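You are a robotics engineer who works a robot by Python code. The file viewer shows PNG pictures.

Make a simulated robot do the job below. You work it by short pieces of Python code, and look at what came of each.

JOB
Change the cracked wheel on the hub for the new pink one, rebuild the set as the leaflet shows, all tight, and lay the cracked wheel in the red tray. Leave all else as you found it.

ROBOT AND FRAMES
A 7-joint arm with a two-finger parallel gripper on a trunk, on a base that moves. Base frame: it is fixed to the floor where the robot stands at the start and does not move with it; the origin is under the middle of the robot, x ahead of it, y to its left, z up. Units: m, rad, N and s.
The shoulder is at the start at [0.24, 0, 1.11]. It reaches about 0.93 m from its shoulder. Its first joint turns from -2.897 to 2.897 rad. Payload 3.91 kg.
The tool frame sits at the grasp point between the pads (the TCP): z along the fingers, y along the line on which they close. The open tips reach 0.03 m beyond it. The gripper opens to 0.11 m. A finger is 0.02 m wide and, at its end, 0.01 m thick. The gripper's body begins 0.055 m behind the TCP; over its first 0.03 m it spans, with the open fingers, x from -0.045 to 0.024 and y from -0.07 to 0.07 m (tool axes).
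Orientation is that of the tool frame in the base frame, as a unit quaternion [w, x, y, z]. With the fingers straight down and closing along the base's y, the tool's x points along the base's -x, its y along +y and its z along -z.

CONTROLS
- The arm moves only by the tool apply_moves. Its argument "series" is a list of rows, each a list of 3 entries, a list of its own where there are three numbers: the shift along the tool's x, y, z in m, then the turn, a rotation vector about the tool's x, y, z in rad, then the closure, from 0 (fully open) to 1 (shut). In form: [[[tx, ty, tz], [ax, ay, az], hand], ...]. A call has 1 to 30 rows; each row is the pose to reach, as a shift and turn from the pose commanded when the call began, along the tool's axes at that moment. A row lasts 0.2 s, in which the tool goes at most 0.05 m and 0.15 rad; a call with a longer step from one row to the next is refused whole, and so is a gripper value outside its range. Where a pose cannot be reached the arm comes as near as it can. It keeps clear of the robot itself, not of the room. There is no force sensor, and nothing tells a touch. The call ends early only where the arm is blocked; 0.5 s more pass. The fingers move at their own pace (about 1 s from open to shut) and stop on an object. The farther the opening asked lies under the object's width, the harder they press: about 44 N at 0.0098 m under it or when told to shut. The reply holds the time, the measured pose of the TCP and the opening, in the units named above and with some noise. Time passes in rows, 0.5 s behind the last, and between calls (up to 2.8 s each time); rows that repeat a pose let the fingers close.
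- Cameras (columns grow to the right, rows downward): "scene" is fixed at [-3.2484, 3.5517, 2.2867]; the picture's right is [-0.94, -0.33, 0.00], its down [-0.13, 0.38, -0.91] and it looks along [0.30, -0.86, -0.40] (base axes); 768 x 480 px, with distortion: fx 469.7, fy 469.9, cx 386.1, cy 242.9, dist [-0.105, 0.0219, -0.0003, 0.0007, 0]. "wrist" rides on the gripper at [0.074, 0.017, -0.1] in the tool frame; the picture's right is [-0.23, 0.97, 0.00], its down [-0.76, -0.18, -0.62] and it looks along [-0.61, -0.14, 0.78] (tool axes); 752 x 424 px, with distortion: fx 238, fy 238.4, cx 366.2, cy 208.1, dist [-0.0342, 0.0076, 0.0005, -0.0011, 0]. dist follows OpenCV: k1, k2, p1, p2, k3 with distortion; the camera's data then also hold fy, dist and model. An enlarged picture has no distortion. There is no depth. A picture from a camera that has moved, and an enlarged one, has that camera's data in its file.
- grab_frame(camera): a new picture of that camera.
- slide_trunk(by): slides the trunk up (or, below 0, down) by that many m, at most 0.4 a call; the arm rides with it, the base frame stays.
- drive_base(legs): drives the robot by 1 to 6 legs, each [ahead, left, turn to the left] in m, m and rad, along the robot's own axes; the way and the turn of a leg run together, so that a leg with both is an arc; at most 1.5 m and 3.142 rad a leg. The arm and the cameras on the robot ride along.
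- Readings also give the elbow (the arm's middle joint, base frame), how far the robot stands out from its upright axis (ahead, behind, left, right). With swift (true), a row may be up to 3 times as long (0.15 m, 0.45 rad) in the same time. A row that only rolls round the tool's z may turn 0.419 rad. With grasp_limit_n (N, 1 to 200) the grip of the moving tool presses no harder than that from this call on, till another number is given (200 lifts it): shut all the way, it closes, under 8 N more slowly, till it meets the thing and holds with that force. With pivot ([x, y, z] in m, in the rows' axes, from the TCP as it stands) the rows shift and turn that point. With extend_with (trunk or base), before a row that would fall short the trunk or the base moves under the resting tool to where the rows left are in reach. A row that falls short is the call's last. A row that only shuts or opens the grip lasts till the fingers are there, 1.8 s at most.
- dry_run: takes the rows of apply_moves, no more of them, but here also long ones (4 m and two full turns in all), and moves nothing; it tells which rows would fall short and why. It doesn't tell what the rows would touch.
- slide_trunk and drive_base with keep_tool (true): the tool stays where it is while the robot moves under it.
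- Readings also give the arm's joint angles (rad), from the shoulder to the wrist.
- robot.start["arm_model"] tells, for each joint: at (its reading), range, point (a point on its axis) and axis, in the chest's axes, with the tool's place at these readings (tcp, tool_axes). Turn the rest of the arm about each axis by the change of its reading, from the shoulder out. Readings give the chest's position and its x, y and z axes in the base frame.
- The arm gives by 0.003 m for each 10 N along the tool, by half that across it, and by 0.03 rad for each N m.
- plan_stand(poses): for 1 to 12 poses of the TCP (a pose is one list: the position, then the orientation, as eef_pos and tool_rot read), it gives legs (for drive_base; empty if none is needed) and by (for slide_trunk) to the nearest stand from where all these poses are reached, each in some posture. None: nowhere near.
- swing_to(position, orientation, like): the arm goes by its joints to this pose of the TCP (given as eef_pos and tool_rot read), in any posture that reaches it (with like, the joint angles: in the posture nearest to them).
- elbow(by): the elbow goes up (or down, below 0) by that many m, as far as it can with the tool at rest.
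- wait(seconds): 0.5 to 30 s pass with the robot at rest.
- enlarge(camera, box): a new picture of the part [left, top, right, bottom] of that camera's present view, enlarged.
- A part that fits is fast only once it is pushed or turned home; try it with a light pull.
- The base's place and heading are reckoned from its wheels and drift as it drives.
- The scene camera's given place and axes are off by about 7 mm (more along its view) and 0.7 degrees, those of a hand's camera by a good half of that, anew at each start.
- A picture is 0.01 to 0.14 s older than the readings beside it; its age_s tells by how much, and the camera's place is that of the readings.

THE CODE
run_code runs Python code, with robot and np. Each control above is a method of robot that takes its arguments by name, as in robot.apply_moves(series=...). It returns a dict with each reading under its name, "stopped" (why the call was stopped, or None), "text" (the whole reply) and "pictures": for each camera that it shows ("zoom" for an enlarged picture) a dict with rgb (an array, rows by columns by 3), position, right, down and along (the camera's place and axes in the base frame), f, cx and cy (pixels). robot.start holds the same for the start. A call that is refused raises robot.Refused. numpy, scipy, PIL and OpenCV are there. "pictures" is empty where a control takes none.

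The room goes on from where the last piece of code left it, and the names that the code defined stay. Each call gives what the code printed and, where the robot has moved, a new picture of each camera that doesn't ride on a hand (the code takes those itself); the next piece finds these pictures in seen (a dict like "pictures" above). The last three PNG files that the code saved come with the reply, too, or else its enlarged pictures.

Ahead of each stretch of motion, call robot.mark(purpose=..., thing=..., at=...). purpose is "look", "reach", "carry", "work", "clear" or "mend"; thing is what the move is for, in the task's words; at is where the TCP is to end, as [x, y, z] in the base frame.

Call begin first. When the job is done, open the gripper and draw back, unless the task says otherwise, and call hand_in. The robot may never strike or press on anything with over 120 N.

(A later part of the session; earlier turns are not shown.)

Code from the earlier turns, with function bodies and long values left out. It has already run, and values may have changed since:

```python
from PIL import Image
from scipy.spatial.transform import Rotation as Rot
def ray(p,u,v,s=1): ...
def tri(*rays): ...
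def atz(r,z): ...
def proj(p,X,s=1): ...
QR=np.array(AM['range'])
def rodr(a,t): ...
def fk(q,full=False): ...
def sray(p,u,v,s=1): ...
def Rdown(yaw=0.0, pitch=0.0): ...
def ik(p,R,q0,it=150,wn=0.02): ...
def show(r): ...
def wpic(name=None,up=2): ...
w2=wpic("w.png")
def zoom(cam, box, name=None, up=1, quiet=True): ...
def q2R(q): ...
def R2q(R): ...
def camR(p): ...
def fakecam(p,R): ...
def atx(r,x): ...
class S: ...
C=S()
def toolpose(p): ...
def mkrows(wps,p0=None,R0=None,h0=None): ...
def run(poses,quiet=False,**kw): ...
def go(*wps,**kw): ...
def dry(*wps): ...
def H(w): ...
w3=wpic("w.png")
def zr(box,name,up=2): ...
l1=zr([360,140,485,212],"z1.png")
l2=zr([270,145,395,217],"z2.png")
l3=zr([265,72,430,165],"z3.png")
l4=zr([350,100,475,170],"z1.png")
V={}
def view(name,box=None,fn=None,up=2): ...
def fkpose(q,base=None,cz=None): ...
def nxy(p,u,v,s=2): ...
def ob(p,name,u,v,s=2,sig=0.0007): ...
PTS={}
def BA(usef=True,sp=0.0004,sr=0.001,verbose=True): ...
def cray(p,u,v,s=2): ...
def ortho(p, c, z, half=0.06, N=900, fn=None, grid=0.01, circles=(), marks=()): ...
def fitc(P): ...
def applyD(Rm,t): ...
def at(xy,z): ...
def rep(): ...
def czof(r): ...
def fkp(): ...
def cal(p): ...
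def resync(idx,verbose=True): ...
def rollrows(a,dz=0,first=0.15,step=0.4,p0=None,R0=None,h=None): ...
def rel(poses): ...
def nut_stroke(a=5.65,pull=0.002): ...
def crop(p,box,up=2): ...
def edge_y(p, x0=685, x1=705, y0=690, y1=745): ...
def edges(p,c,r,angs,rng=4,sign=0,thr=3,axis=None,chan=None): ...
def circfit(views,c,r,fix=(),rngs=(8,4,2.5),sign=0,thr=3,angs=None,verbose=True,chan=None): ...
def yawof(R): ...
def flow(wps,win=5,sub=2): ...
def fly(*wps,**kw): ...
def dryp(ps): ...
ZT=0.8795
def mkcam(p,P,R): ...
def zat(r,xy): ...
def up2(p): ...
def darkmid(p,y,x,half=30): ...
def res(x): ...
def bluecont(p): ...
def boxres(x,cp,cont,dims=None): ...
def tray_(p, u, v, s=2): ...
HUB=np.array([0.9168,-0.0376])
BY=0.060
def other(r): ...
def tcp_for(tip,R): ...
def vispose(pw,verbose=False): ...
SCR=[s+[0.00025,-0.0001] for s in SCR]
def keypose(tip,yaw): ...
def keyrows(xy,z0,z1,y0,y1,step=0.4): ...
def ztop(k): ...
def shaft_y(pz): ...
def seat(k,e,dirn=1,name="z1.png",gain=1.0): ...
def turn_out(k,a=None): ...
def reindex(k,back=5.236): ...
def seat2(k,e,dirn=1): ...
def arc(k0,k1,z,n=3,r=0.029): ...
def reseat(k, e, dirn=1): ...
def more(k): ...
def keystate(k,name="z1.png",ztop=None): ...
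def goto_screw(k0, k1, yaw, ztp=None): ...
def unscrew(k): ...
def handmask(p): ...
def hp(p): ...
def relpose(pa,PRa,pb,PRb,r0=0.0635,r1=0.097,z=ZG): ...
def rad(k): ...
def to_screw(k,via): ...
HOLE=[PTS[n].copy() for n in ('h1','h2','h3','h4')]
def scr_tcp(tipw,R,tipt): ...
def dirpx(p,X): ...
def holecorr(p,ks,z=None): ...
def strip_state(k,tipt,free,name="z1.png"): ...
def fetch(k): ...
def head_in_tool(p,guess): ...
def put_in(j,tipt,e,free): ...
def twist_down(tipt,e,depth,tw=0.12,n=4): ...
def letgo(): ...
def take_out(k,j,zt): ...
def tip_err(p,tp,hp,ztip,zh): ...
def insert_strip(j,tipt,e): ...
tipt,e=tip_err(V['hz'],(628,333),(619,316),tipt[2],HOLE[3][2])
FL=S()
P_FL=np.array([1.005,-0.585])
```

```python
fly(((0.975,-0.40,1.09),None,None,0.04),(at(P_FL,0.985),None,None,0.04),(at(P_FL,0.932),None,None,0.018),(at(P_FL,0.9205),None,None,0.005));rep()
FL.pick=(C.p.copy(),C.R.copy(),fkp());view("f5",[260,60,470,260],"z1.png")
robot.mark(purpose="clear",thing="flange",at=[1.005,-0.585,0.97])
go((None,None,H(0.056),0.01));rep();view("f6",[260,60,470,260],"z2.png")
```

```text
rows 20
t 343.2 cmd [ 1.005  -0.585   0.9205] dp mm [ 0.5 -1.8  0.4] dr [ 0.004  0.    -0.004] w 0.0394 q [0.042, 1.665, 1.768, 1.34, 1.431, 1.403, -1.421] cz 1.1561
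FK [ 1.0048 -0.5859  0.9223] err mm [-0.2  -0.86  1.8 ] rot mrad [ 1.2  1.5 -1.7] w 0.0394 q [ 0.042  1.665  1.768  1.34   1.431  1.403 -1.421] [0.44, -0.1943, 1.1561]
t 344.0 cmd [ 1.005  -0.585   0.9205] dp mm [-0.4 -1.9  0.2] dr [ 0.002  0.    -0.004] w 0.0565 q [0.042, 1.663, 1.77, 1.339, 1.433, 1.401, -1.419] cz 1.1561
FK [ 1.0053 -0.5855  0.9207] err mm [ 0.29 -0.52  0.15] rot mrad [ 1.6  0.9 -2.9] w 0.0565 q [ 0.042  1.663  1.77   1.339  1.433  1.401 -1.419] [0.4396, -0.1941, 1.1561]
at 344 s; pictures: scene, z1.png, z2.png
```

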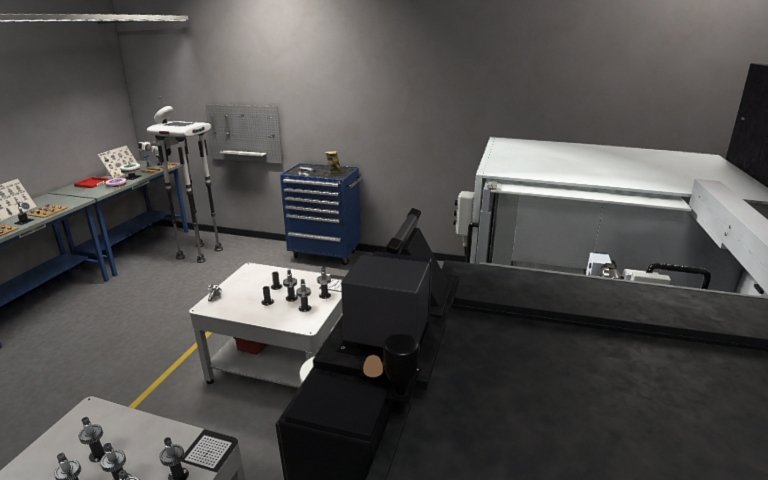

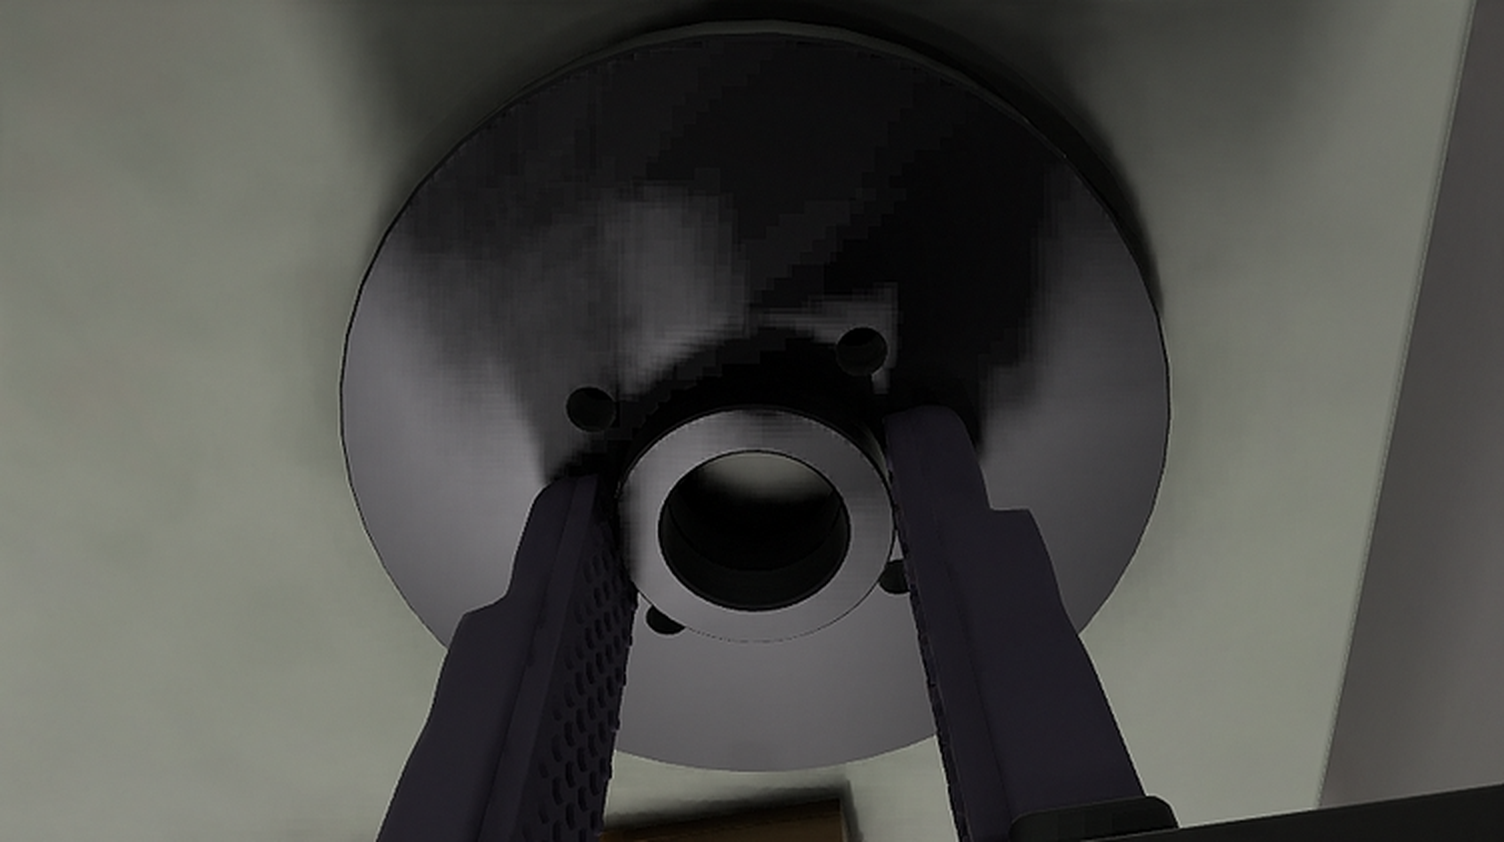

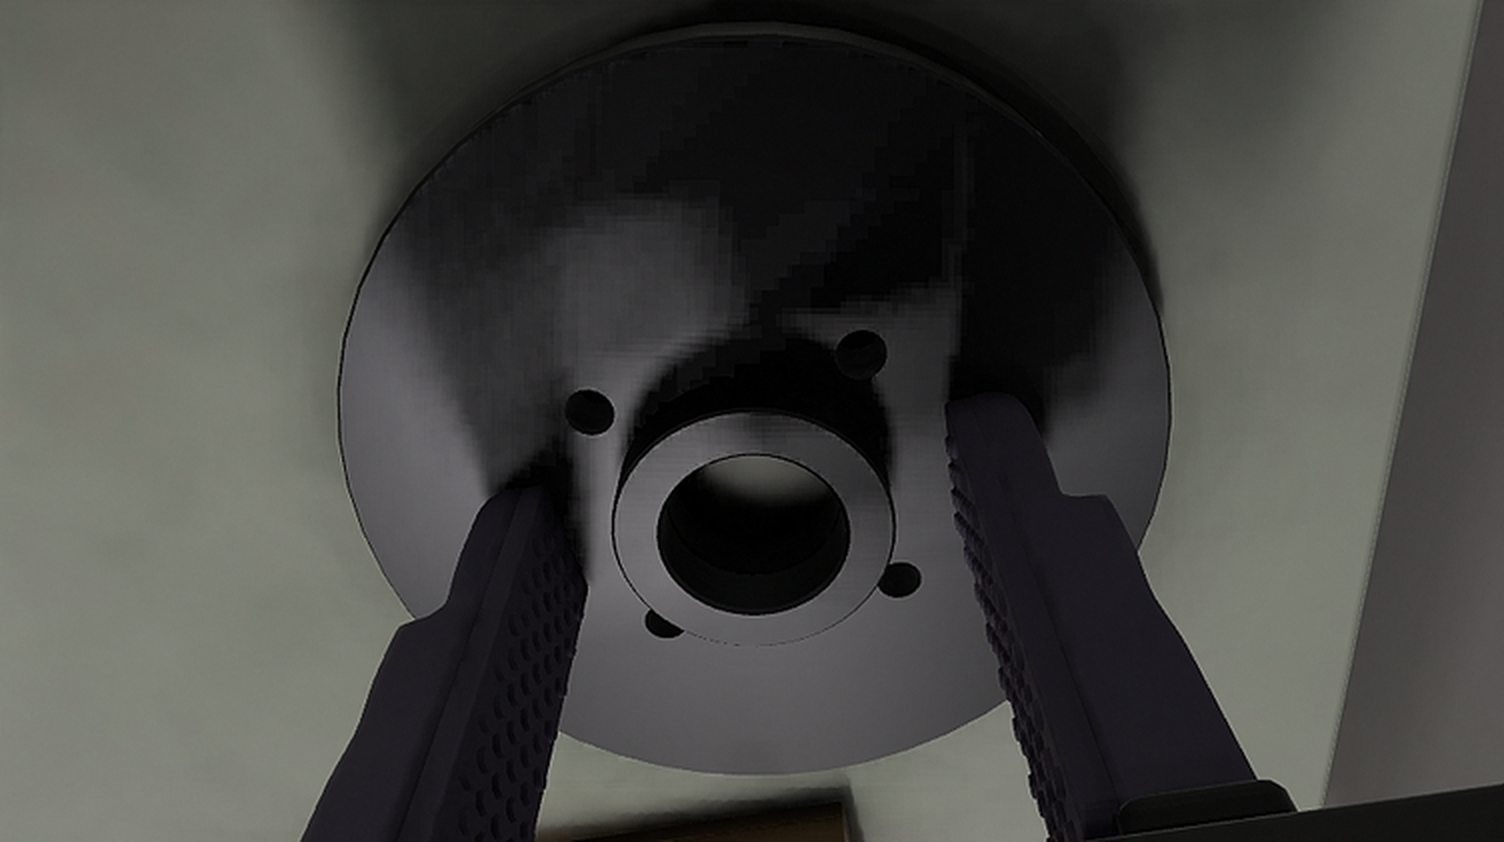

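```python
p=V['k1h']
def zoncyl(r,c,rad):
    o,d=r;a=d[:2]@d[:2];b=2*(o[:2]-c)@d[:2];cc=(o[:2]-c)@(o[:2]-c)-rad**2;t=(-b-np.sqrt(b*b-4*a*cc))/2/a;return o+t*d
for n,a in dict(wtop=(640,402),wbot=(680,320),ctop=(700,260),cbot=(740,203)).items(): print(n,zoncyl(cray(p,*a),HUB,0.1))
vs=[V['k1h']]
for z in (1.0098,0.990,0.972,0.953):
    circfit(vs,at(HUB,z),0.1,fix='xyr',rngs=(6,3,2),angs=np.radians(np.arange(-110,-30,1.)))
print("bore");circfit([V['f4z']],at(HUB,1.0102),0.0395,fix='z',rngs=(3,2),sign=-1)
print("hub top");circfit([V['f4z']],at(HUB,1.008),0.035,fix='xy',rngs=(6,3,2),sign=-1,thr=20)
print("holes",zat(cray(V['f4z'],669,221),SCR[0]),zat(cray(V['f4z'],882,171),SCR[3]))
print("pink");PK=circfit([V['y1'],V['f4p'],V['r3z'],V['n1'],V['y3z']],np.array([0.875,0.205,0.922]),0.0657,rngs=(14,8,4,2),sign=1,chan=(1,0,-0.5))
circfit([V['y1'],V['f4p']],PK[:3],0.1,fix='z',rngs=(4,2));circfit([V['f4p']],PK[:3],0.038,fix='z',rngs=(3,2),sign=1)
print("edge",[atz(cray(V['f4'],*a),ZT) for a in [(112,503),(300,464),(1000,342),(1470,254)]])
print("rest",[PTS['r%d'%i] for i in range(1,7)])
print("tray",tri(cray(V['n1'],1043,262),cray(V['f4'],170,55)), [atz(cray(V['n1'],*a),0.9095) for a in [(1044,258),(1080,486),(1403,397),(1503,72)]])
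# finger profile: outer face at x=+0.01 in tool frame
def atxt(r,x): o,d=r;return o+d*(x-o[0])/d[0]
p=V['n3z']
for a in [(872,272),(940,260),(975,285),(1003,350),(1010,397),(1062,398),(1100,480),(1110,540),(1215,780)]: print(a,(atxt(tray_(p,*a),0.0094)-[0,0.0391/2,0])*1000)
```

```text
wtop [ 0.9907 -0.105   1.0103]
wbot [ 0.9955 -0.0993  0.9895]
ctop [ 1.     -0.093   0.9733]
cbot [ 1.0024 -0.0893  0.9551]
circle [ 0.9168 -0.0376  1.0097  0.1   ] n 66 inl 24 med 0.554
circle [ 0.9168 -0.0376  0.9903  0.1   ] n 68 inl 36 med 0.349
circle [ 0.9168 -0.0376  0.9734  0.1   ] n 41 inl 28 med 0.303
circle [ 0.9168 -0.0376  0.9544  0.1   ] n 78 inl 68 med 0.144
bore
circle [ 0.9176 -0.0355  1.0102  0.038 ] n 35 inl 31 med 0.117
hub top
circle [ 0.9168 -0.0376  1.0104  0.0348] n 69 inl 65 med 0.139
holes [ 0.9343 -0.0178  1.0103] [ 0.9368 -0.0559  1.0108]
pink
circle [0.8718 0.2227 0.9197 0.0662] n 194 inl 157 med 0.192
circle [0.8719 0.2225 0.9197 0.1003] n 147 inl 108 med 0.247
circle [0.8715 0.2235 0.9197 0.0379] n 17 inl 13 med 0.225
edge [array([0.7213, 0.5929, 0.8795]), array([0.7425, 0.3273, 0.8795]), array([ 0.7764, -0.3565,  0.8795]), array([ 0.7995, -0.6906,  0.8795])]
rest [array([ 0.8143, -0.2495,  0.9029]), array([ 0.8152, -0.2644,  0.9024]), array([ 0.8202, -0.3431,  0.9031]), array([ 0.8211, -0.3577,  0.9031]), array([ 0.9884, -0.3329,  0.9022]), array([ 0.9893, -0.3479,  0.9027])]
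tray (array([1.0542, 0.1471, 0.8897]), [0.0004428233170961135, 0.00044282331709592126]) [array([1.039 , 0.1387, 0.9095]), array([1.2962, 0.162 , 0.9095]), array([1.291 , 0.4166, 0.9095]), array([1.0308, 0.3733, 0.9095])]
(872, 272) [ 9.4     0.9602 29.5863]
(940, 260) [ 9.4     7.8831 29.1977]
(975, 285) [ 9.4    10.3883 22.672 ]
(1003, 350) [ 9.4    10.8684  9.933 ]
(1010, 397) [ 9.4    10.1191  2.2643]
(1062, 398) [ 9.4    14.1734  0.6707]
(1100, 480) [  9.4     14.5631 -11.3009]
(1110, 540) [  9.4     13.6202 -18.516 ]
(1215, 780) [  9.4     14.2619 -41.6454]
at 344 s; pictures: none, as the robot has not moved
```

```python
EU=np.array([np.cos(BY),np.sin(BY),0]);EV=np.array([-np.sin(BY),np.cos(BY),0]);EZ=np.array([0,0,1.])
def W(u,v,z): return at(HUB,z)+u*EU+v*EV
def Rside(roll=0.0,pitch=0.0,yaw=0.0):
    # roll 0: tool y up, camera left. roll -pi/2... pitch>0 nose up
    R=np.stack([EV,EZ,EU],1)@Rot.from_rotvec([0,0,roll]).as_matrix()
    return Rot.from_rotvec(EZ*yaw).as_matrix()@Rot.from_rotvec(-EV*pitch).as_matrix()@R
print(Rside(np.pi/2)[:,0])
REST_R=(PTS['r1']+PTS['r4'])/2+0.0845*EU;print(REST_R,(REST_R-at(HUB,0))@EU,(REST_R-at(HUB,0))@EV,(PK[:3]-at(HUB,0))@EU,(PK[:3]-at(HUB,0))@EV)
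poses=dict(hub=W(-0.095,0,0.964),hubhi=W(-0.095,0,1.09),hubpre=W(-0.15,0,0.964),R=W(-0.125,-0.26,0.912),Rpre=W(-0.18,-0.26,0.912),L=W(-0.125,0.26,0.912),Lpre=W(-0.18,0.26,0.912),E=W(-0.195,0.48,0.89),Epre=W(-0.25,0.48,0.89))
for bx,by in [(0.05,0.0),(0.0,0.05),(-0.05,0.1)]:
  for roll in (0,np.pi):
    print("base",bx,by,"roll",round(roll,2));ch=np.array([bx+0.14,by,1.155]);q=np.array([-1.0,1.5,1.3,2.0,0.0,1.0,0.0])
    for n,P in poses.items():
        best=None
        for q7 in (-1.5,1.5):
            qq,e,m=ik(P-ch,Rside(roll),np.r_[q[:6],q7],60)
            if best is None or e<best[1]-1e-4:best=(qq,e,m)
        q,e,m=best;print("  ",n,q.round(2),round(e,4),round(m,2),"elbow",(fk(q,True)[2][3]+ch).round(2))
```

```text
[-0.  0.  1.]
[ 0.902  -0.2985  0.903 ] -0.030387564598071612 -0.25955867086351225 -0.029281104083282983 0.2625451903198106
base 0.05 0.0 roll 0
   hub [-1.04  1.26  2.01  2.22  0.55 -1.35 -0.14] 0.0 0.34 elbow [0.49 0.28 1.03]
   hubhi [-1.03  1.45  1.73  2.36  0.2  -1.41 -0.03] 0.0 0.2 elbow [0.5  0.29 1.11]
   hubpre [-1.16  1.15  2.08  2.37  0.65 -1.38 -0.02] 0.0 0.2 elbow [0.45 0.28 0.99]
   R [-0.3   0.75  1.61  1.78  0.8  -1.51  0.13] 0.0 0.5 elbow [0.53 0.04 0.89]
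   Rpre [-0.34  0.5   1.56  1.89  1.01 -1.45  0.29] 0.0 0.56 elbow [0.46 0.02 0.84]
   L [-1.78  1.23  2.09  2.09  0.96 -0.58 -0.46] 0.0 0.47 elbow [0.25 0.33 1.02]
   Lpre [-1.96  1.22  2.17  2.21  1.05 -0.54 -0.46] 0.0 0.36 elbow [0.19 0.32 1.01]
   E [-1.95  1.39  2.11  1.68  2.03 -0.51 -1.74] 0.0 0.46 elbow [0.19 0.34 1.07]
   Epre [-2.07  1.44  2.18  1.76  2.08 -0.57 -1.77] 0.0 0.39 elbow [0.15 0.33 1.09]
base 0.05 0.0 roll 3.14
   hub [-1.64  0.21  1.92  2.22  0.53 -0.72 -2.19] 0.0 0.34 elbow [0.32 0.07 0.8 ]
   hubhi [-1.81 -0.62  1.79  2.36  0.1  -0.9  -1.03] 0.0 0.2 elbow [ 0.37 -0.2   0.87]
   hubpre [-0.93 -0.41  0.94  2.37  0.06 -0.53 -1.29] 0.0 0.2 elbow [ 0.24 -0.12  0.82]
   R [-1.31 -1.01  1.35  1.78  0.62  0.08 -1.21] 0.0 0.14 elbow [ 0.24 -0.3   0.96]
   Rpre [-1.13 -1.04  1.26  1.89  0.37  0.11 -0.97] 0.0 0.11 elbow [ 0.19 -0.29  0.96]
   L [-0.62 -0.08 -0.    2.09 -0.98 -0.69 -0.71] 0.0 0.48 elbow [0.29 0.   0.79]
   Lpre [-0.61 -0.21 -0.09  2.21 -1.08 -0.75 -0.65] 0.0 0.36 elbow [ 0.25 -0.02  0.8 ]
   E [-0.81  0.22 -0.37  1.68 -1.34 -1.16 -0.35] 0.0 0.85 elbow [0.36 0.09 0.81]
   Epre [-0.91  0.15 -0.36  1.76 -1.4  -1.25 -0.36] 0.0 0.76 elbow [0.33 0.08 0.8 ]
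base 0.0 0.05 roll 0
   hub [-0.81  1.3   1.94  2.04  0.46 -1.38 -0.19] 0.0 0.52 elbow [0.5  0.28 1.04]
   hubhi [-0.82  1.46  1.7   2.17  0.17 -1.42 -0.05] 0.0 0.39 elbow [0.51 0.29 1.11]
   hubpre [-0.91  1.16  1.96  2.2   0.56 -1.44 -0.05] 0.0 0.37 elbow [0.46 0.29 1.  ]
   R [-0.07  1.    1.63  1.52  0.57 -1.55 -0.08] 0.0 0.46 elbow [0.54 0.04 0.96]
   Rpre [-0.09  0.81  1.54  1.65  0.76 -1.58  0.08] 0.0 0.43 elbow [0.5  0.04 0.91]
   L [-1.57  1.2   2.05  2.03  0.82 -0.71 -0.35] 0.0 0.52 elbow [0.27 0.38 1.01]
   Lpre [-1.74  1.18  2.13  2.17  0.88 -0.7  -0.3 ] 0.0 0.39 elbow [0.21 0.38 1.  ]
   E [-1.91  1.27  2.02  1.75  1.85 -0.37 -1.45] 0.0 0.54 elbow [0.16 0.38 1.03]
   Epre [-2.04  1.32  2.1   1.85  1.93 -0.41 -1.52] 0.0 0.47 elbow [0.11 0.37 1.05]
base 0.0 0.05 roll 3.14
   hub [-1.65 -0.38  1.72  2.04  0.28 -0.5  -1.44] 0.0 0.52 elbow [ 0.29 -0.08  0.82]
   hubhi [-1.85 -0.72  1.89  2.17  0.22 -0.76 -1.05] 0.0 0.39 elbow [ 0.34 -0.18  0.89]
   hubpre [-1.22 -0.34  1.36  2.2   0.37 -0.52 -1.55] 0.0 0.37 elbow [ 0.23 -0.07  0.81]
   R [-1.49 -1.05  1.46  1.52  0.25  0.18 -0.77] 0.0 0.1 elbow [ 0.25 -0.26  0.97]
   Rpre [-1.31 -1.03  1.41  1.65 -0.02  0.19 -0.54] 0.0 0.12 elbow [ 0.2  -0.25  0.96]
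   L [-1.13 -0.04  0.68  2.03 -0.76 -0.58 -0.86] 0.0 0.53 elbow [0.27 0.05 0.79]
   Lpre [-1.1  -0.21  0.54  2.17 -0.88 -0.69 -0.7 ] 0.0 0.39 elbow [0.24 0.   0.8 ]
   E [-1.21  0.17  0.27  1.74 -1.35 -0.92 -0.42] 0.0 0.82 elbow [0.28 0.13 0.81]
   Epre [-1.29  0.08  0.22  1.85 -1.37 -1.04 -0.41] 0.0 0.72 elbow [0.26 0.11 0.8 ]
base -0.05 0.1 roll 0
   hub [-0.61  1.33  1.89  1.84  0.37 -1.37 -0.24] 0.0 0.64 elbow [0.49 0.27 1.06]
   hubhi [-0.64  1.48  1.68  1.96  0.14 -1.39 -0.06] 0.0 0.6 elbow [0.5  0.28 1.12]
   hubpre [-0.69  1.21  1.88  2.    0.47 -1.46 -0.11] 0.0 0.55 elbow [0.47 0.29 1.02]
   R [ 0.14  1.15  1.66  1.19  0.39 -1.46 -0.23] 0.0 0.55 elbow [0.51 0.02 1.01]
   Rpre [ 0.11  1.07  1.63  1.37  0.48 -1.58 -0.15] 0.0 0.42 elbow [0.5  0.03 0.98]
   L [-1.34  1.2   2.    1.94  0.73 -0.83 -0.31] 0.0 0.57 elbow [0.3  0.41 1.01]
   Lpre [-1.5   1.15  2.07  2.1   0.78 -0.83 -0.23] 0.0 0.46 elbow [0.24 0.42 0.99]
   E [-1.82  1.14  1.94  1.77  1.5  -0.29 -1.01] 0.0 0.62 elbow [0.14 0.42 0.99]
   Epre [-2.01  1.11  1.99  1.89  1.68 -0.23 -1.11] 0.0 0.58 elbow [0.08 0.4  0.98]
base -0.05 0.1 roll 3.14
   hub [-0.16  0.3   0.61  1.84  0.74 -0.75 -2.35] 0.0 0.66 elbow [0.33 0.1  0.82]
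   hubhi [ 0.1   0.46  0.3   1.96  0.52 -0.97 -2.03] 0.0 0.6 elbow [0.38 0.07 0.85]
   hubpre [ 0.27  0.13  0.15  2.    0.76 -0.72 -2.21] 0.0 0.56 elbow [0.27 0.07 0.8 ]
   R [ 0.84  0.58 -0.08  1.19  1.43 -0.84 -2.87] 0.0 0.13 elbow [ 0.34 -0.07  0.87]
   Rpre [ 1.05  0.48 -0.26  1.37  1.47 -0.87 -2.79] 0.0 0.21 elbow [ 0.3  -0.07  0.85]
   L [ 0.65  0.08 -0.95  1.94 -0.53 -0.49 -1.03] 0.0 0.62 elbow [0.25 0.09 0.8 ]
   Lpre [ 0.67 -0.16 -0.88  2.1  -0.35 -0.43 -1.38] 0.0 0.46 elbow [0.18 0.14 0.8 ]
   E [ 1.2  -0.49 -1.68  1.77 -1.45 -0.38 -0.65] 0.0 0.66 elbow [0.16 0.27 0.84]
   Epre [ 0.9  -0.45 -1.49  1.89 -1.49 -0.47 -0.59] 0.0 0.67 elbow [0.12 0.24 0.83]
at 344 s; pictures: none, as the robot has not moved
```

```python
import inspect
print(QR)
print({k:v for k,v in C.r.items() if k not in('pictures',)})
sc=robot.grab_frame(camera="scene")["pictures"]["scene"];Image.fromarray(sc['rgb']).resize((1536,960),Image.LANCZOS).save('s.png')
wpic('w.png');
```

```text
[[-2.8623  2.8623]
 [-1.1519  2.1642]
 [-2.5656  2.5656]
 [ 0.0349  2.5656]
 [-2.8623  2.8623]
 [-2.0071  2.0071]
 [-3.002   3.002 ]]
{'stopped': None, 'text': "time: 344.0\neef_pos: [1.0046, -0.5869, 0.9207]\ntool_rot: [-0.001, 1.0, 0.028, 0.0]\ngripper_width: 0.0565\njoint angles: [0.042, 1.663, 1.77, 1.339, 1.433, 1.401, -1.419]\nelbow: [0.8936, -0.2459, 1.1799]\njoints allow a turn about the tool's z of: [4.363, -1.571]\ntrunk travel left (down, up): [-0.671, 0.012]\nrobot x, y, heading: [0.3007, -0.1955, 0.003]\nstands out: [0.807, 0.34, 0.34, 0.447]\nchest position: [0.4396, -0.1941, 1.1561]\nchest axes: [[1.0, -0.0035, 0.0001], [0.0035, 1.0, 0.0], [-0.0001, 0.0, 1.0]]", 'time': 344.0, 'eef_pos': [1.0046, -0.5869, 0.9207], 'tool_rot': [-0.001, 1.0, 0.028, 0.0], 'gripper_width': 0.0565, 'joint angles':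 [0.042, 1.663, 1.77, 1.339, 1.433, 1.401, -1.419], 'elbow': [0.8936, -0.2459, 1.1799], "joints allow a turn about the tool's z of": [4.363, -1.571], 'trunk travel left (down, up)': [-0.671, 0.012], 'robot x, y, heading': [0.3007, -0.1955, 0.003], 'stands out': [0.807, 0.34, 0.34, 0.447], 'chest position': [0.4396, -0.1941, 1.1561], 'chest axes': [[1.0, -0.0035, 0.0001], [0.0035, 1.0, 0.0], [-0.0001, 0.0, 1.0]]}
at 344 s; pictures: s.png, w.png
```

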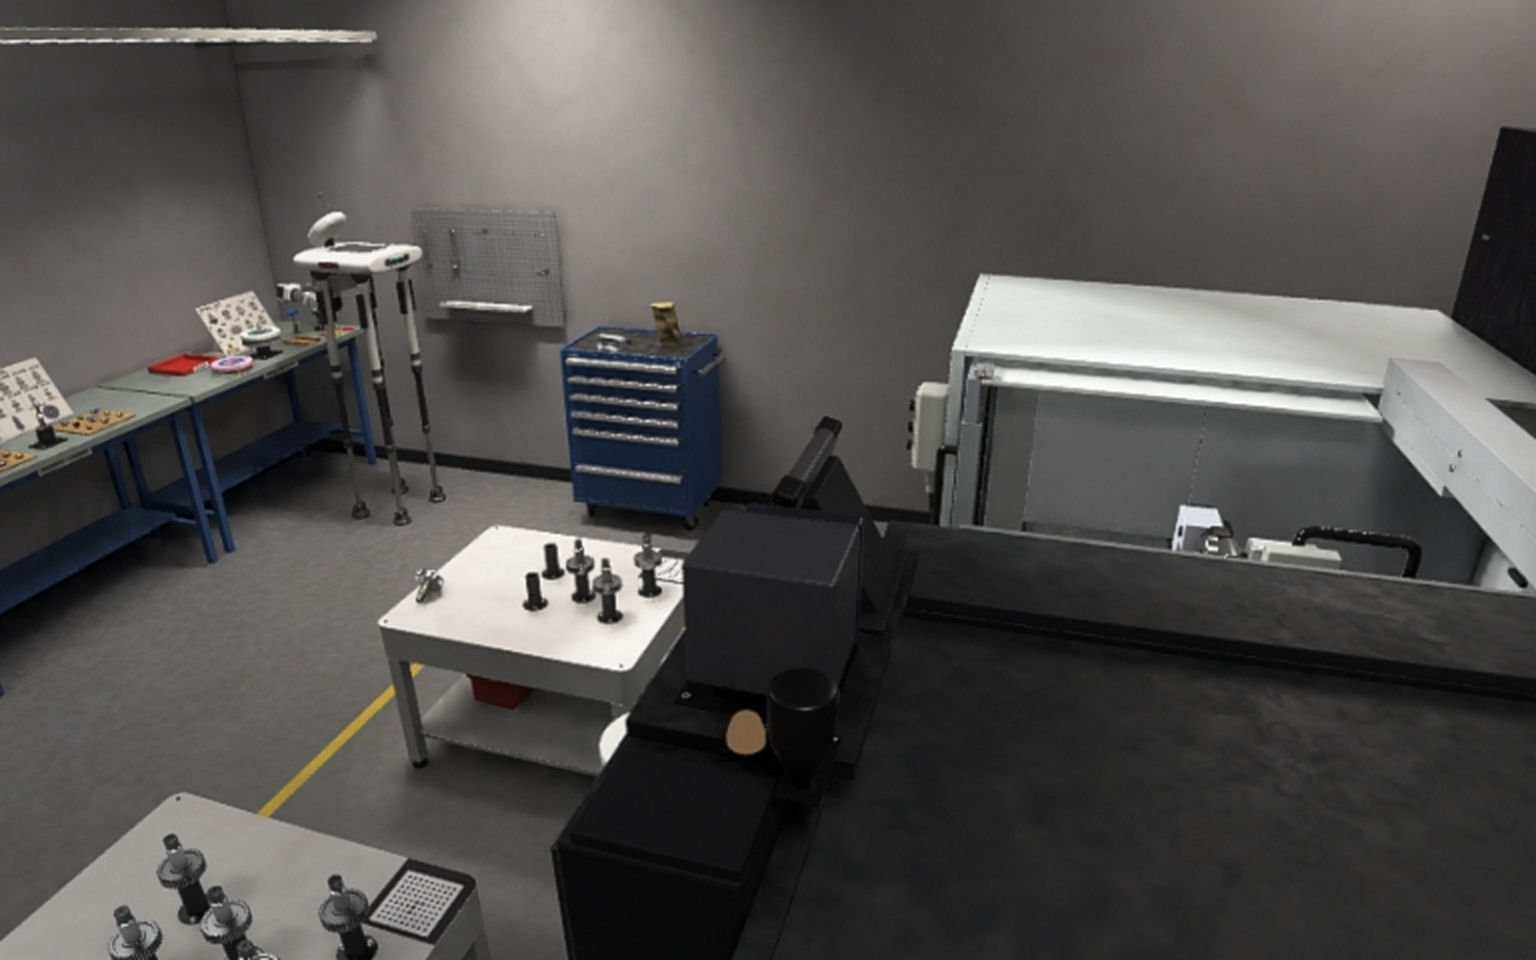

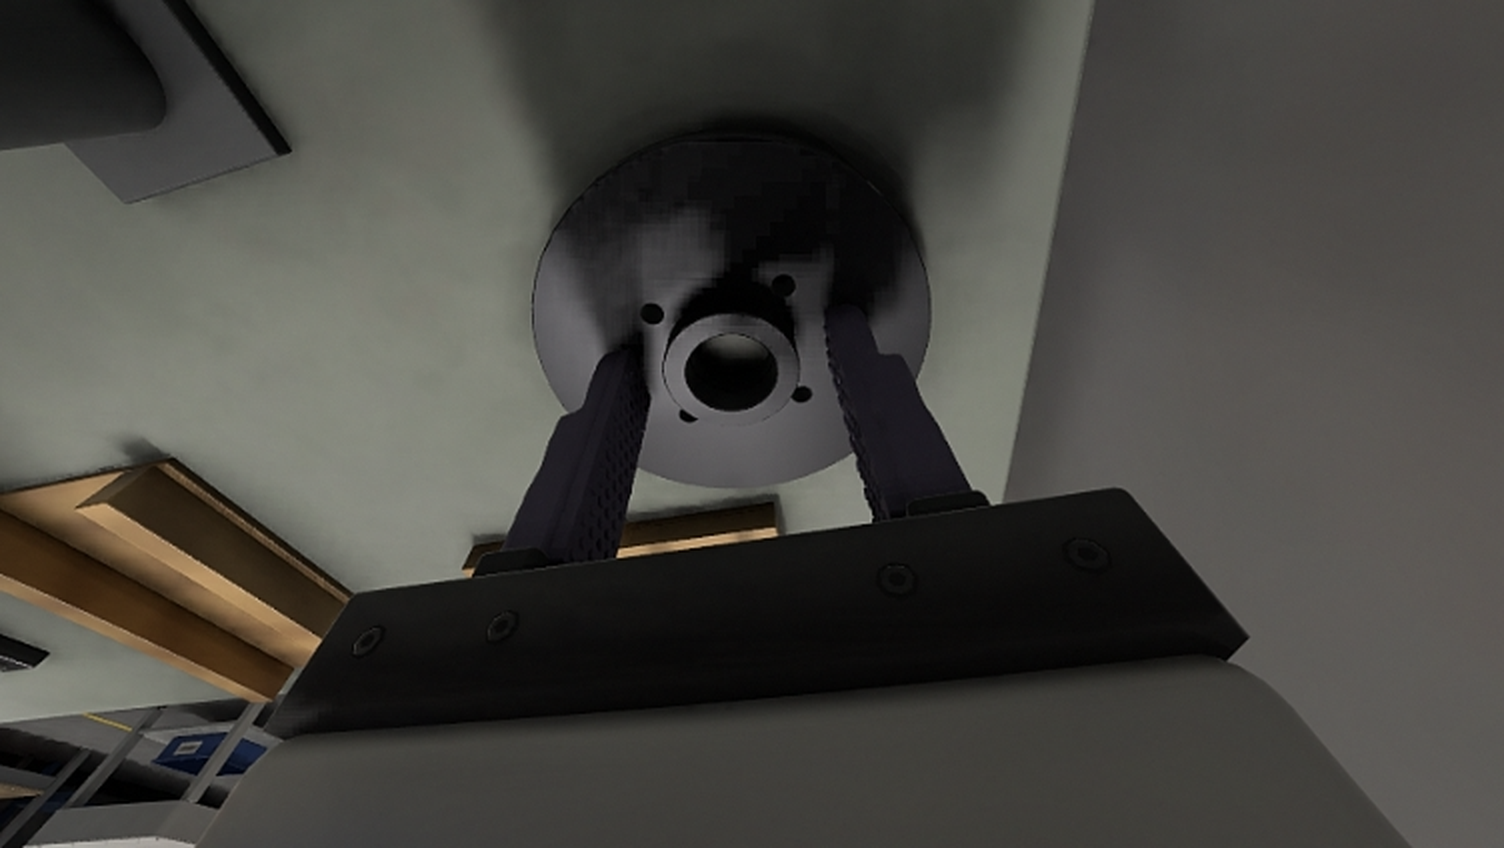

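```python
print(list(V.keys()))
for n in ['l1','l2','l3','l4','w2','w3','zr','wp','zw1','zw2']:
    o=globals()[n]; print(n, o['rgb'].shape if isinstance(o,dict) else type(o))
Image.fromarray(w3['rgb']).resize((1504,848),Image.LANCZOS).save('a.png')
Image.fromarray(w2['rgb']).resize((1504,848),Image.LANCZOS).save('b.png')
Image.fromarray(robot.start['pictures']['wrist']['rgb']).resize((1504,848),Image.LANCZOS).save('c.png')
```

```text
['n1', 'n1z', 'n1s', 'n1r', 'n1k', 'n1t', 'n2z', 'n3z', 'n4z', 'n4', 'n5z', 'n5', 'n6z', 'n7z', 'n8z', 'p1', 'p1z', 'p2z', 'y1', 'y1z', 'y2z', 'y3z', 'y4z', 'y5z', 'r1z', 'r2z', 'r3z', 'r3y', 'r4z', 'r5z', 'k1', 'k1z', 'k1h', 'k2z', 'k3z', 'k4z', 's1', 's1w', 'kw', 'kz', 'k5z', 'k6z', 'g1', 'g1z', 'g2z', 'g3z', 'g4z', 'g4', 'h', 'h0', 'hh', 'hz', 'fl_holes', 'fl_z', 'f1', 'f2', 'f3', 'f4', 'f4z', 'f4p', 'f5', 'f6']
l1 (421, 752, 3)
l2 (421, 752, 3)
l3 (421, 752, 3)
l4 (421, 752, 3)
w2 (424, 752, 3)
w3 (424, 752, 3)
zr <class 'function'>
wp <class 'tuple'>
zw1 (421, 752, 3)
zw2 (421, 752, 3)
at 344 s; pictures: a.png, b.png, c.png
```

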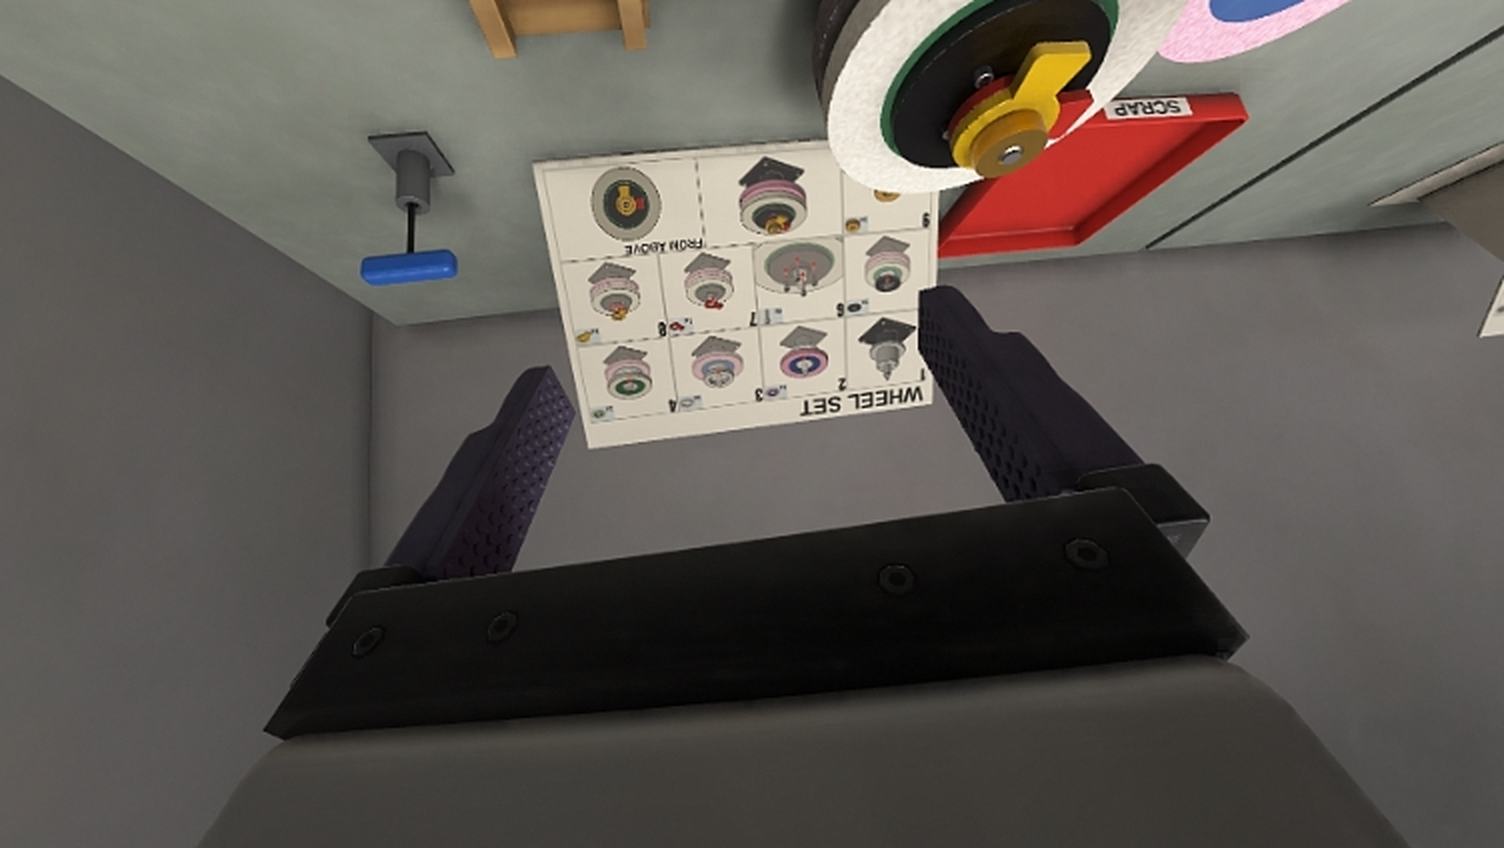

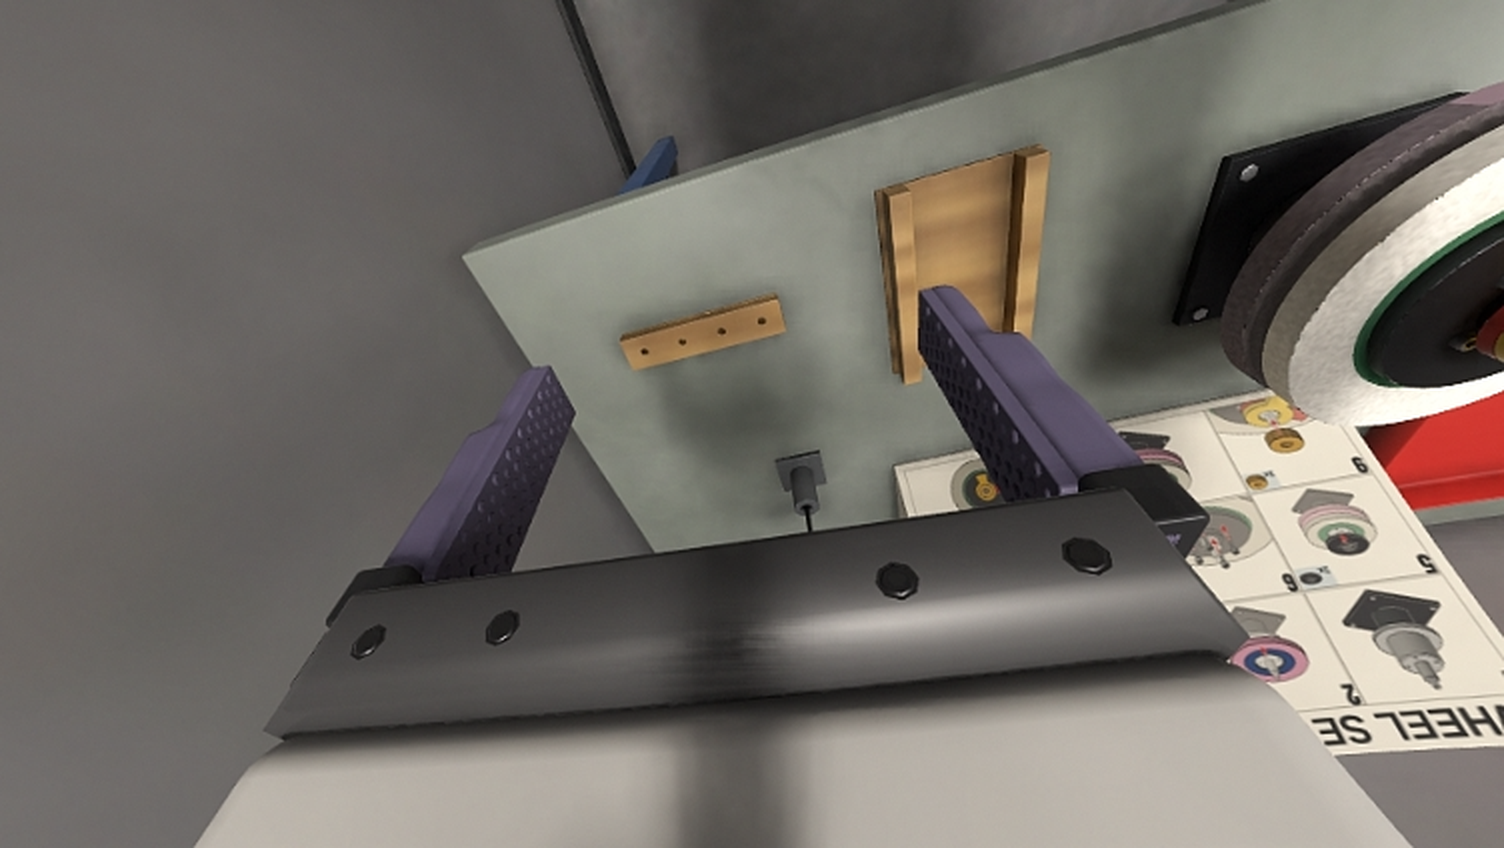

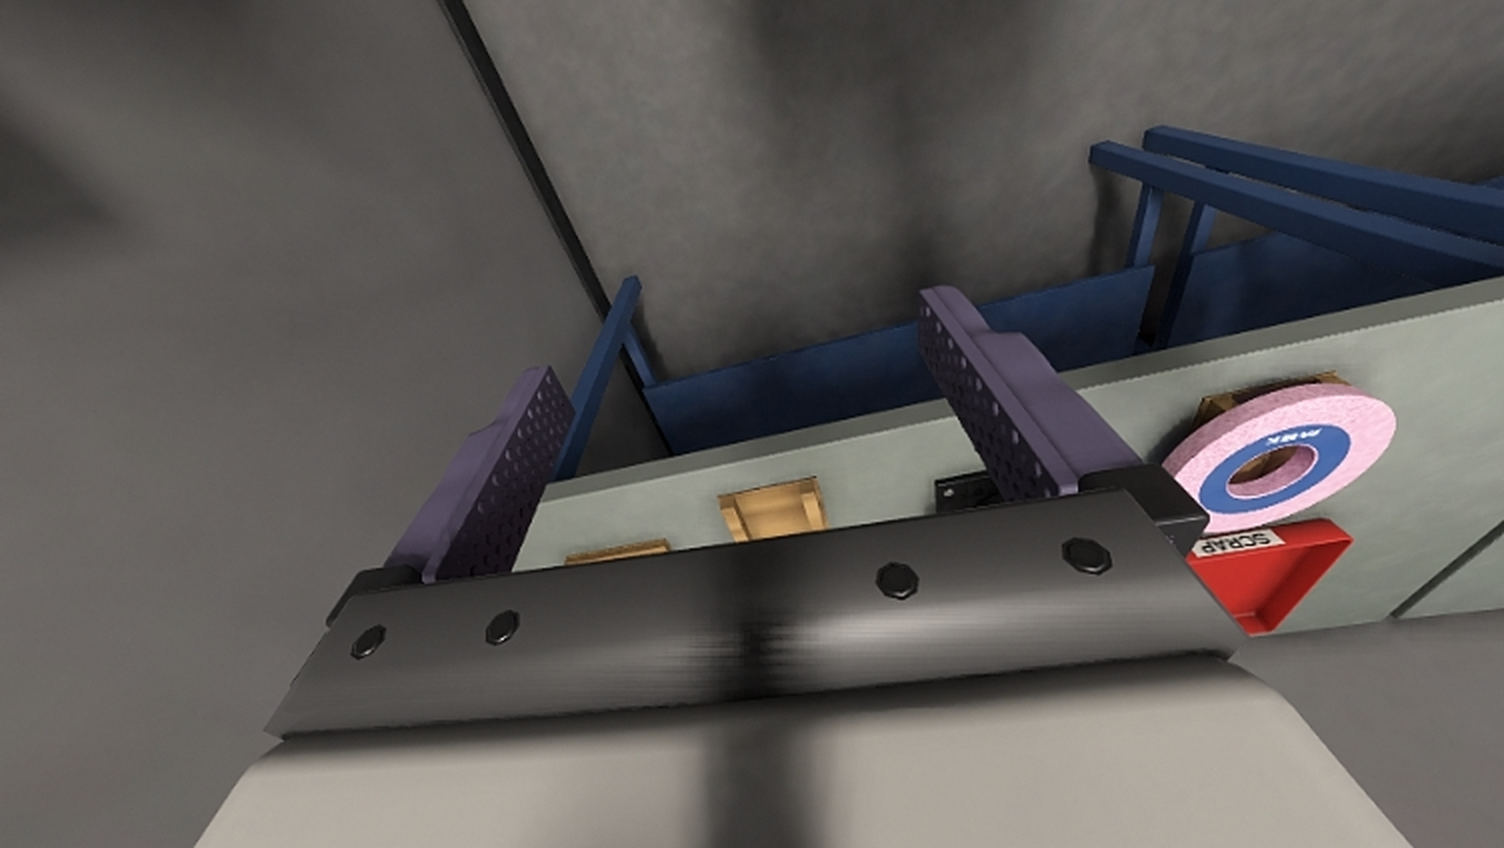

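```python
ims=[np.rot90(x['rgb'],2) for x in (l1,l2,l3,l4)]
Image.fromarray(np.vstack([np.hstack(ims[:2]),np.hstack(ims[2:])])).save('a.png')
Image.fromarray(V['f4']['rgb']).resize((1504,848),Image.LANCZOS).save('b.png')
Image.fromarray(V['f4z']['rgb']).resize((1504,848),Image.LANCZOS).save('c.png')
```

```text
at 344 s; pictures: a.png, b.png, c.png
```

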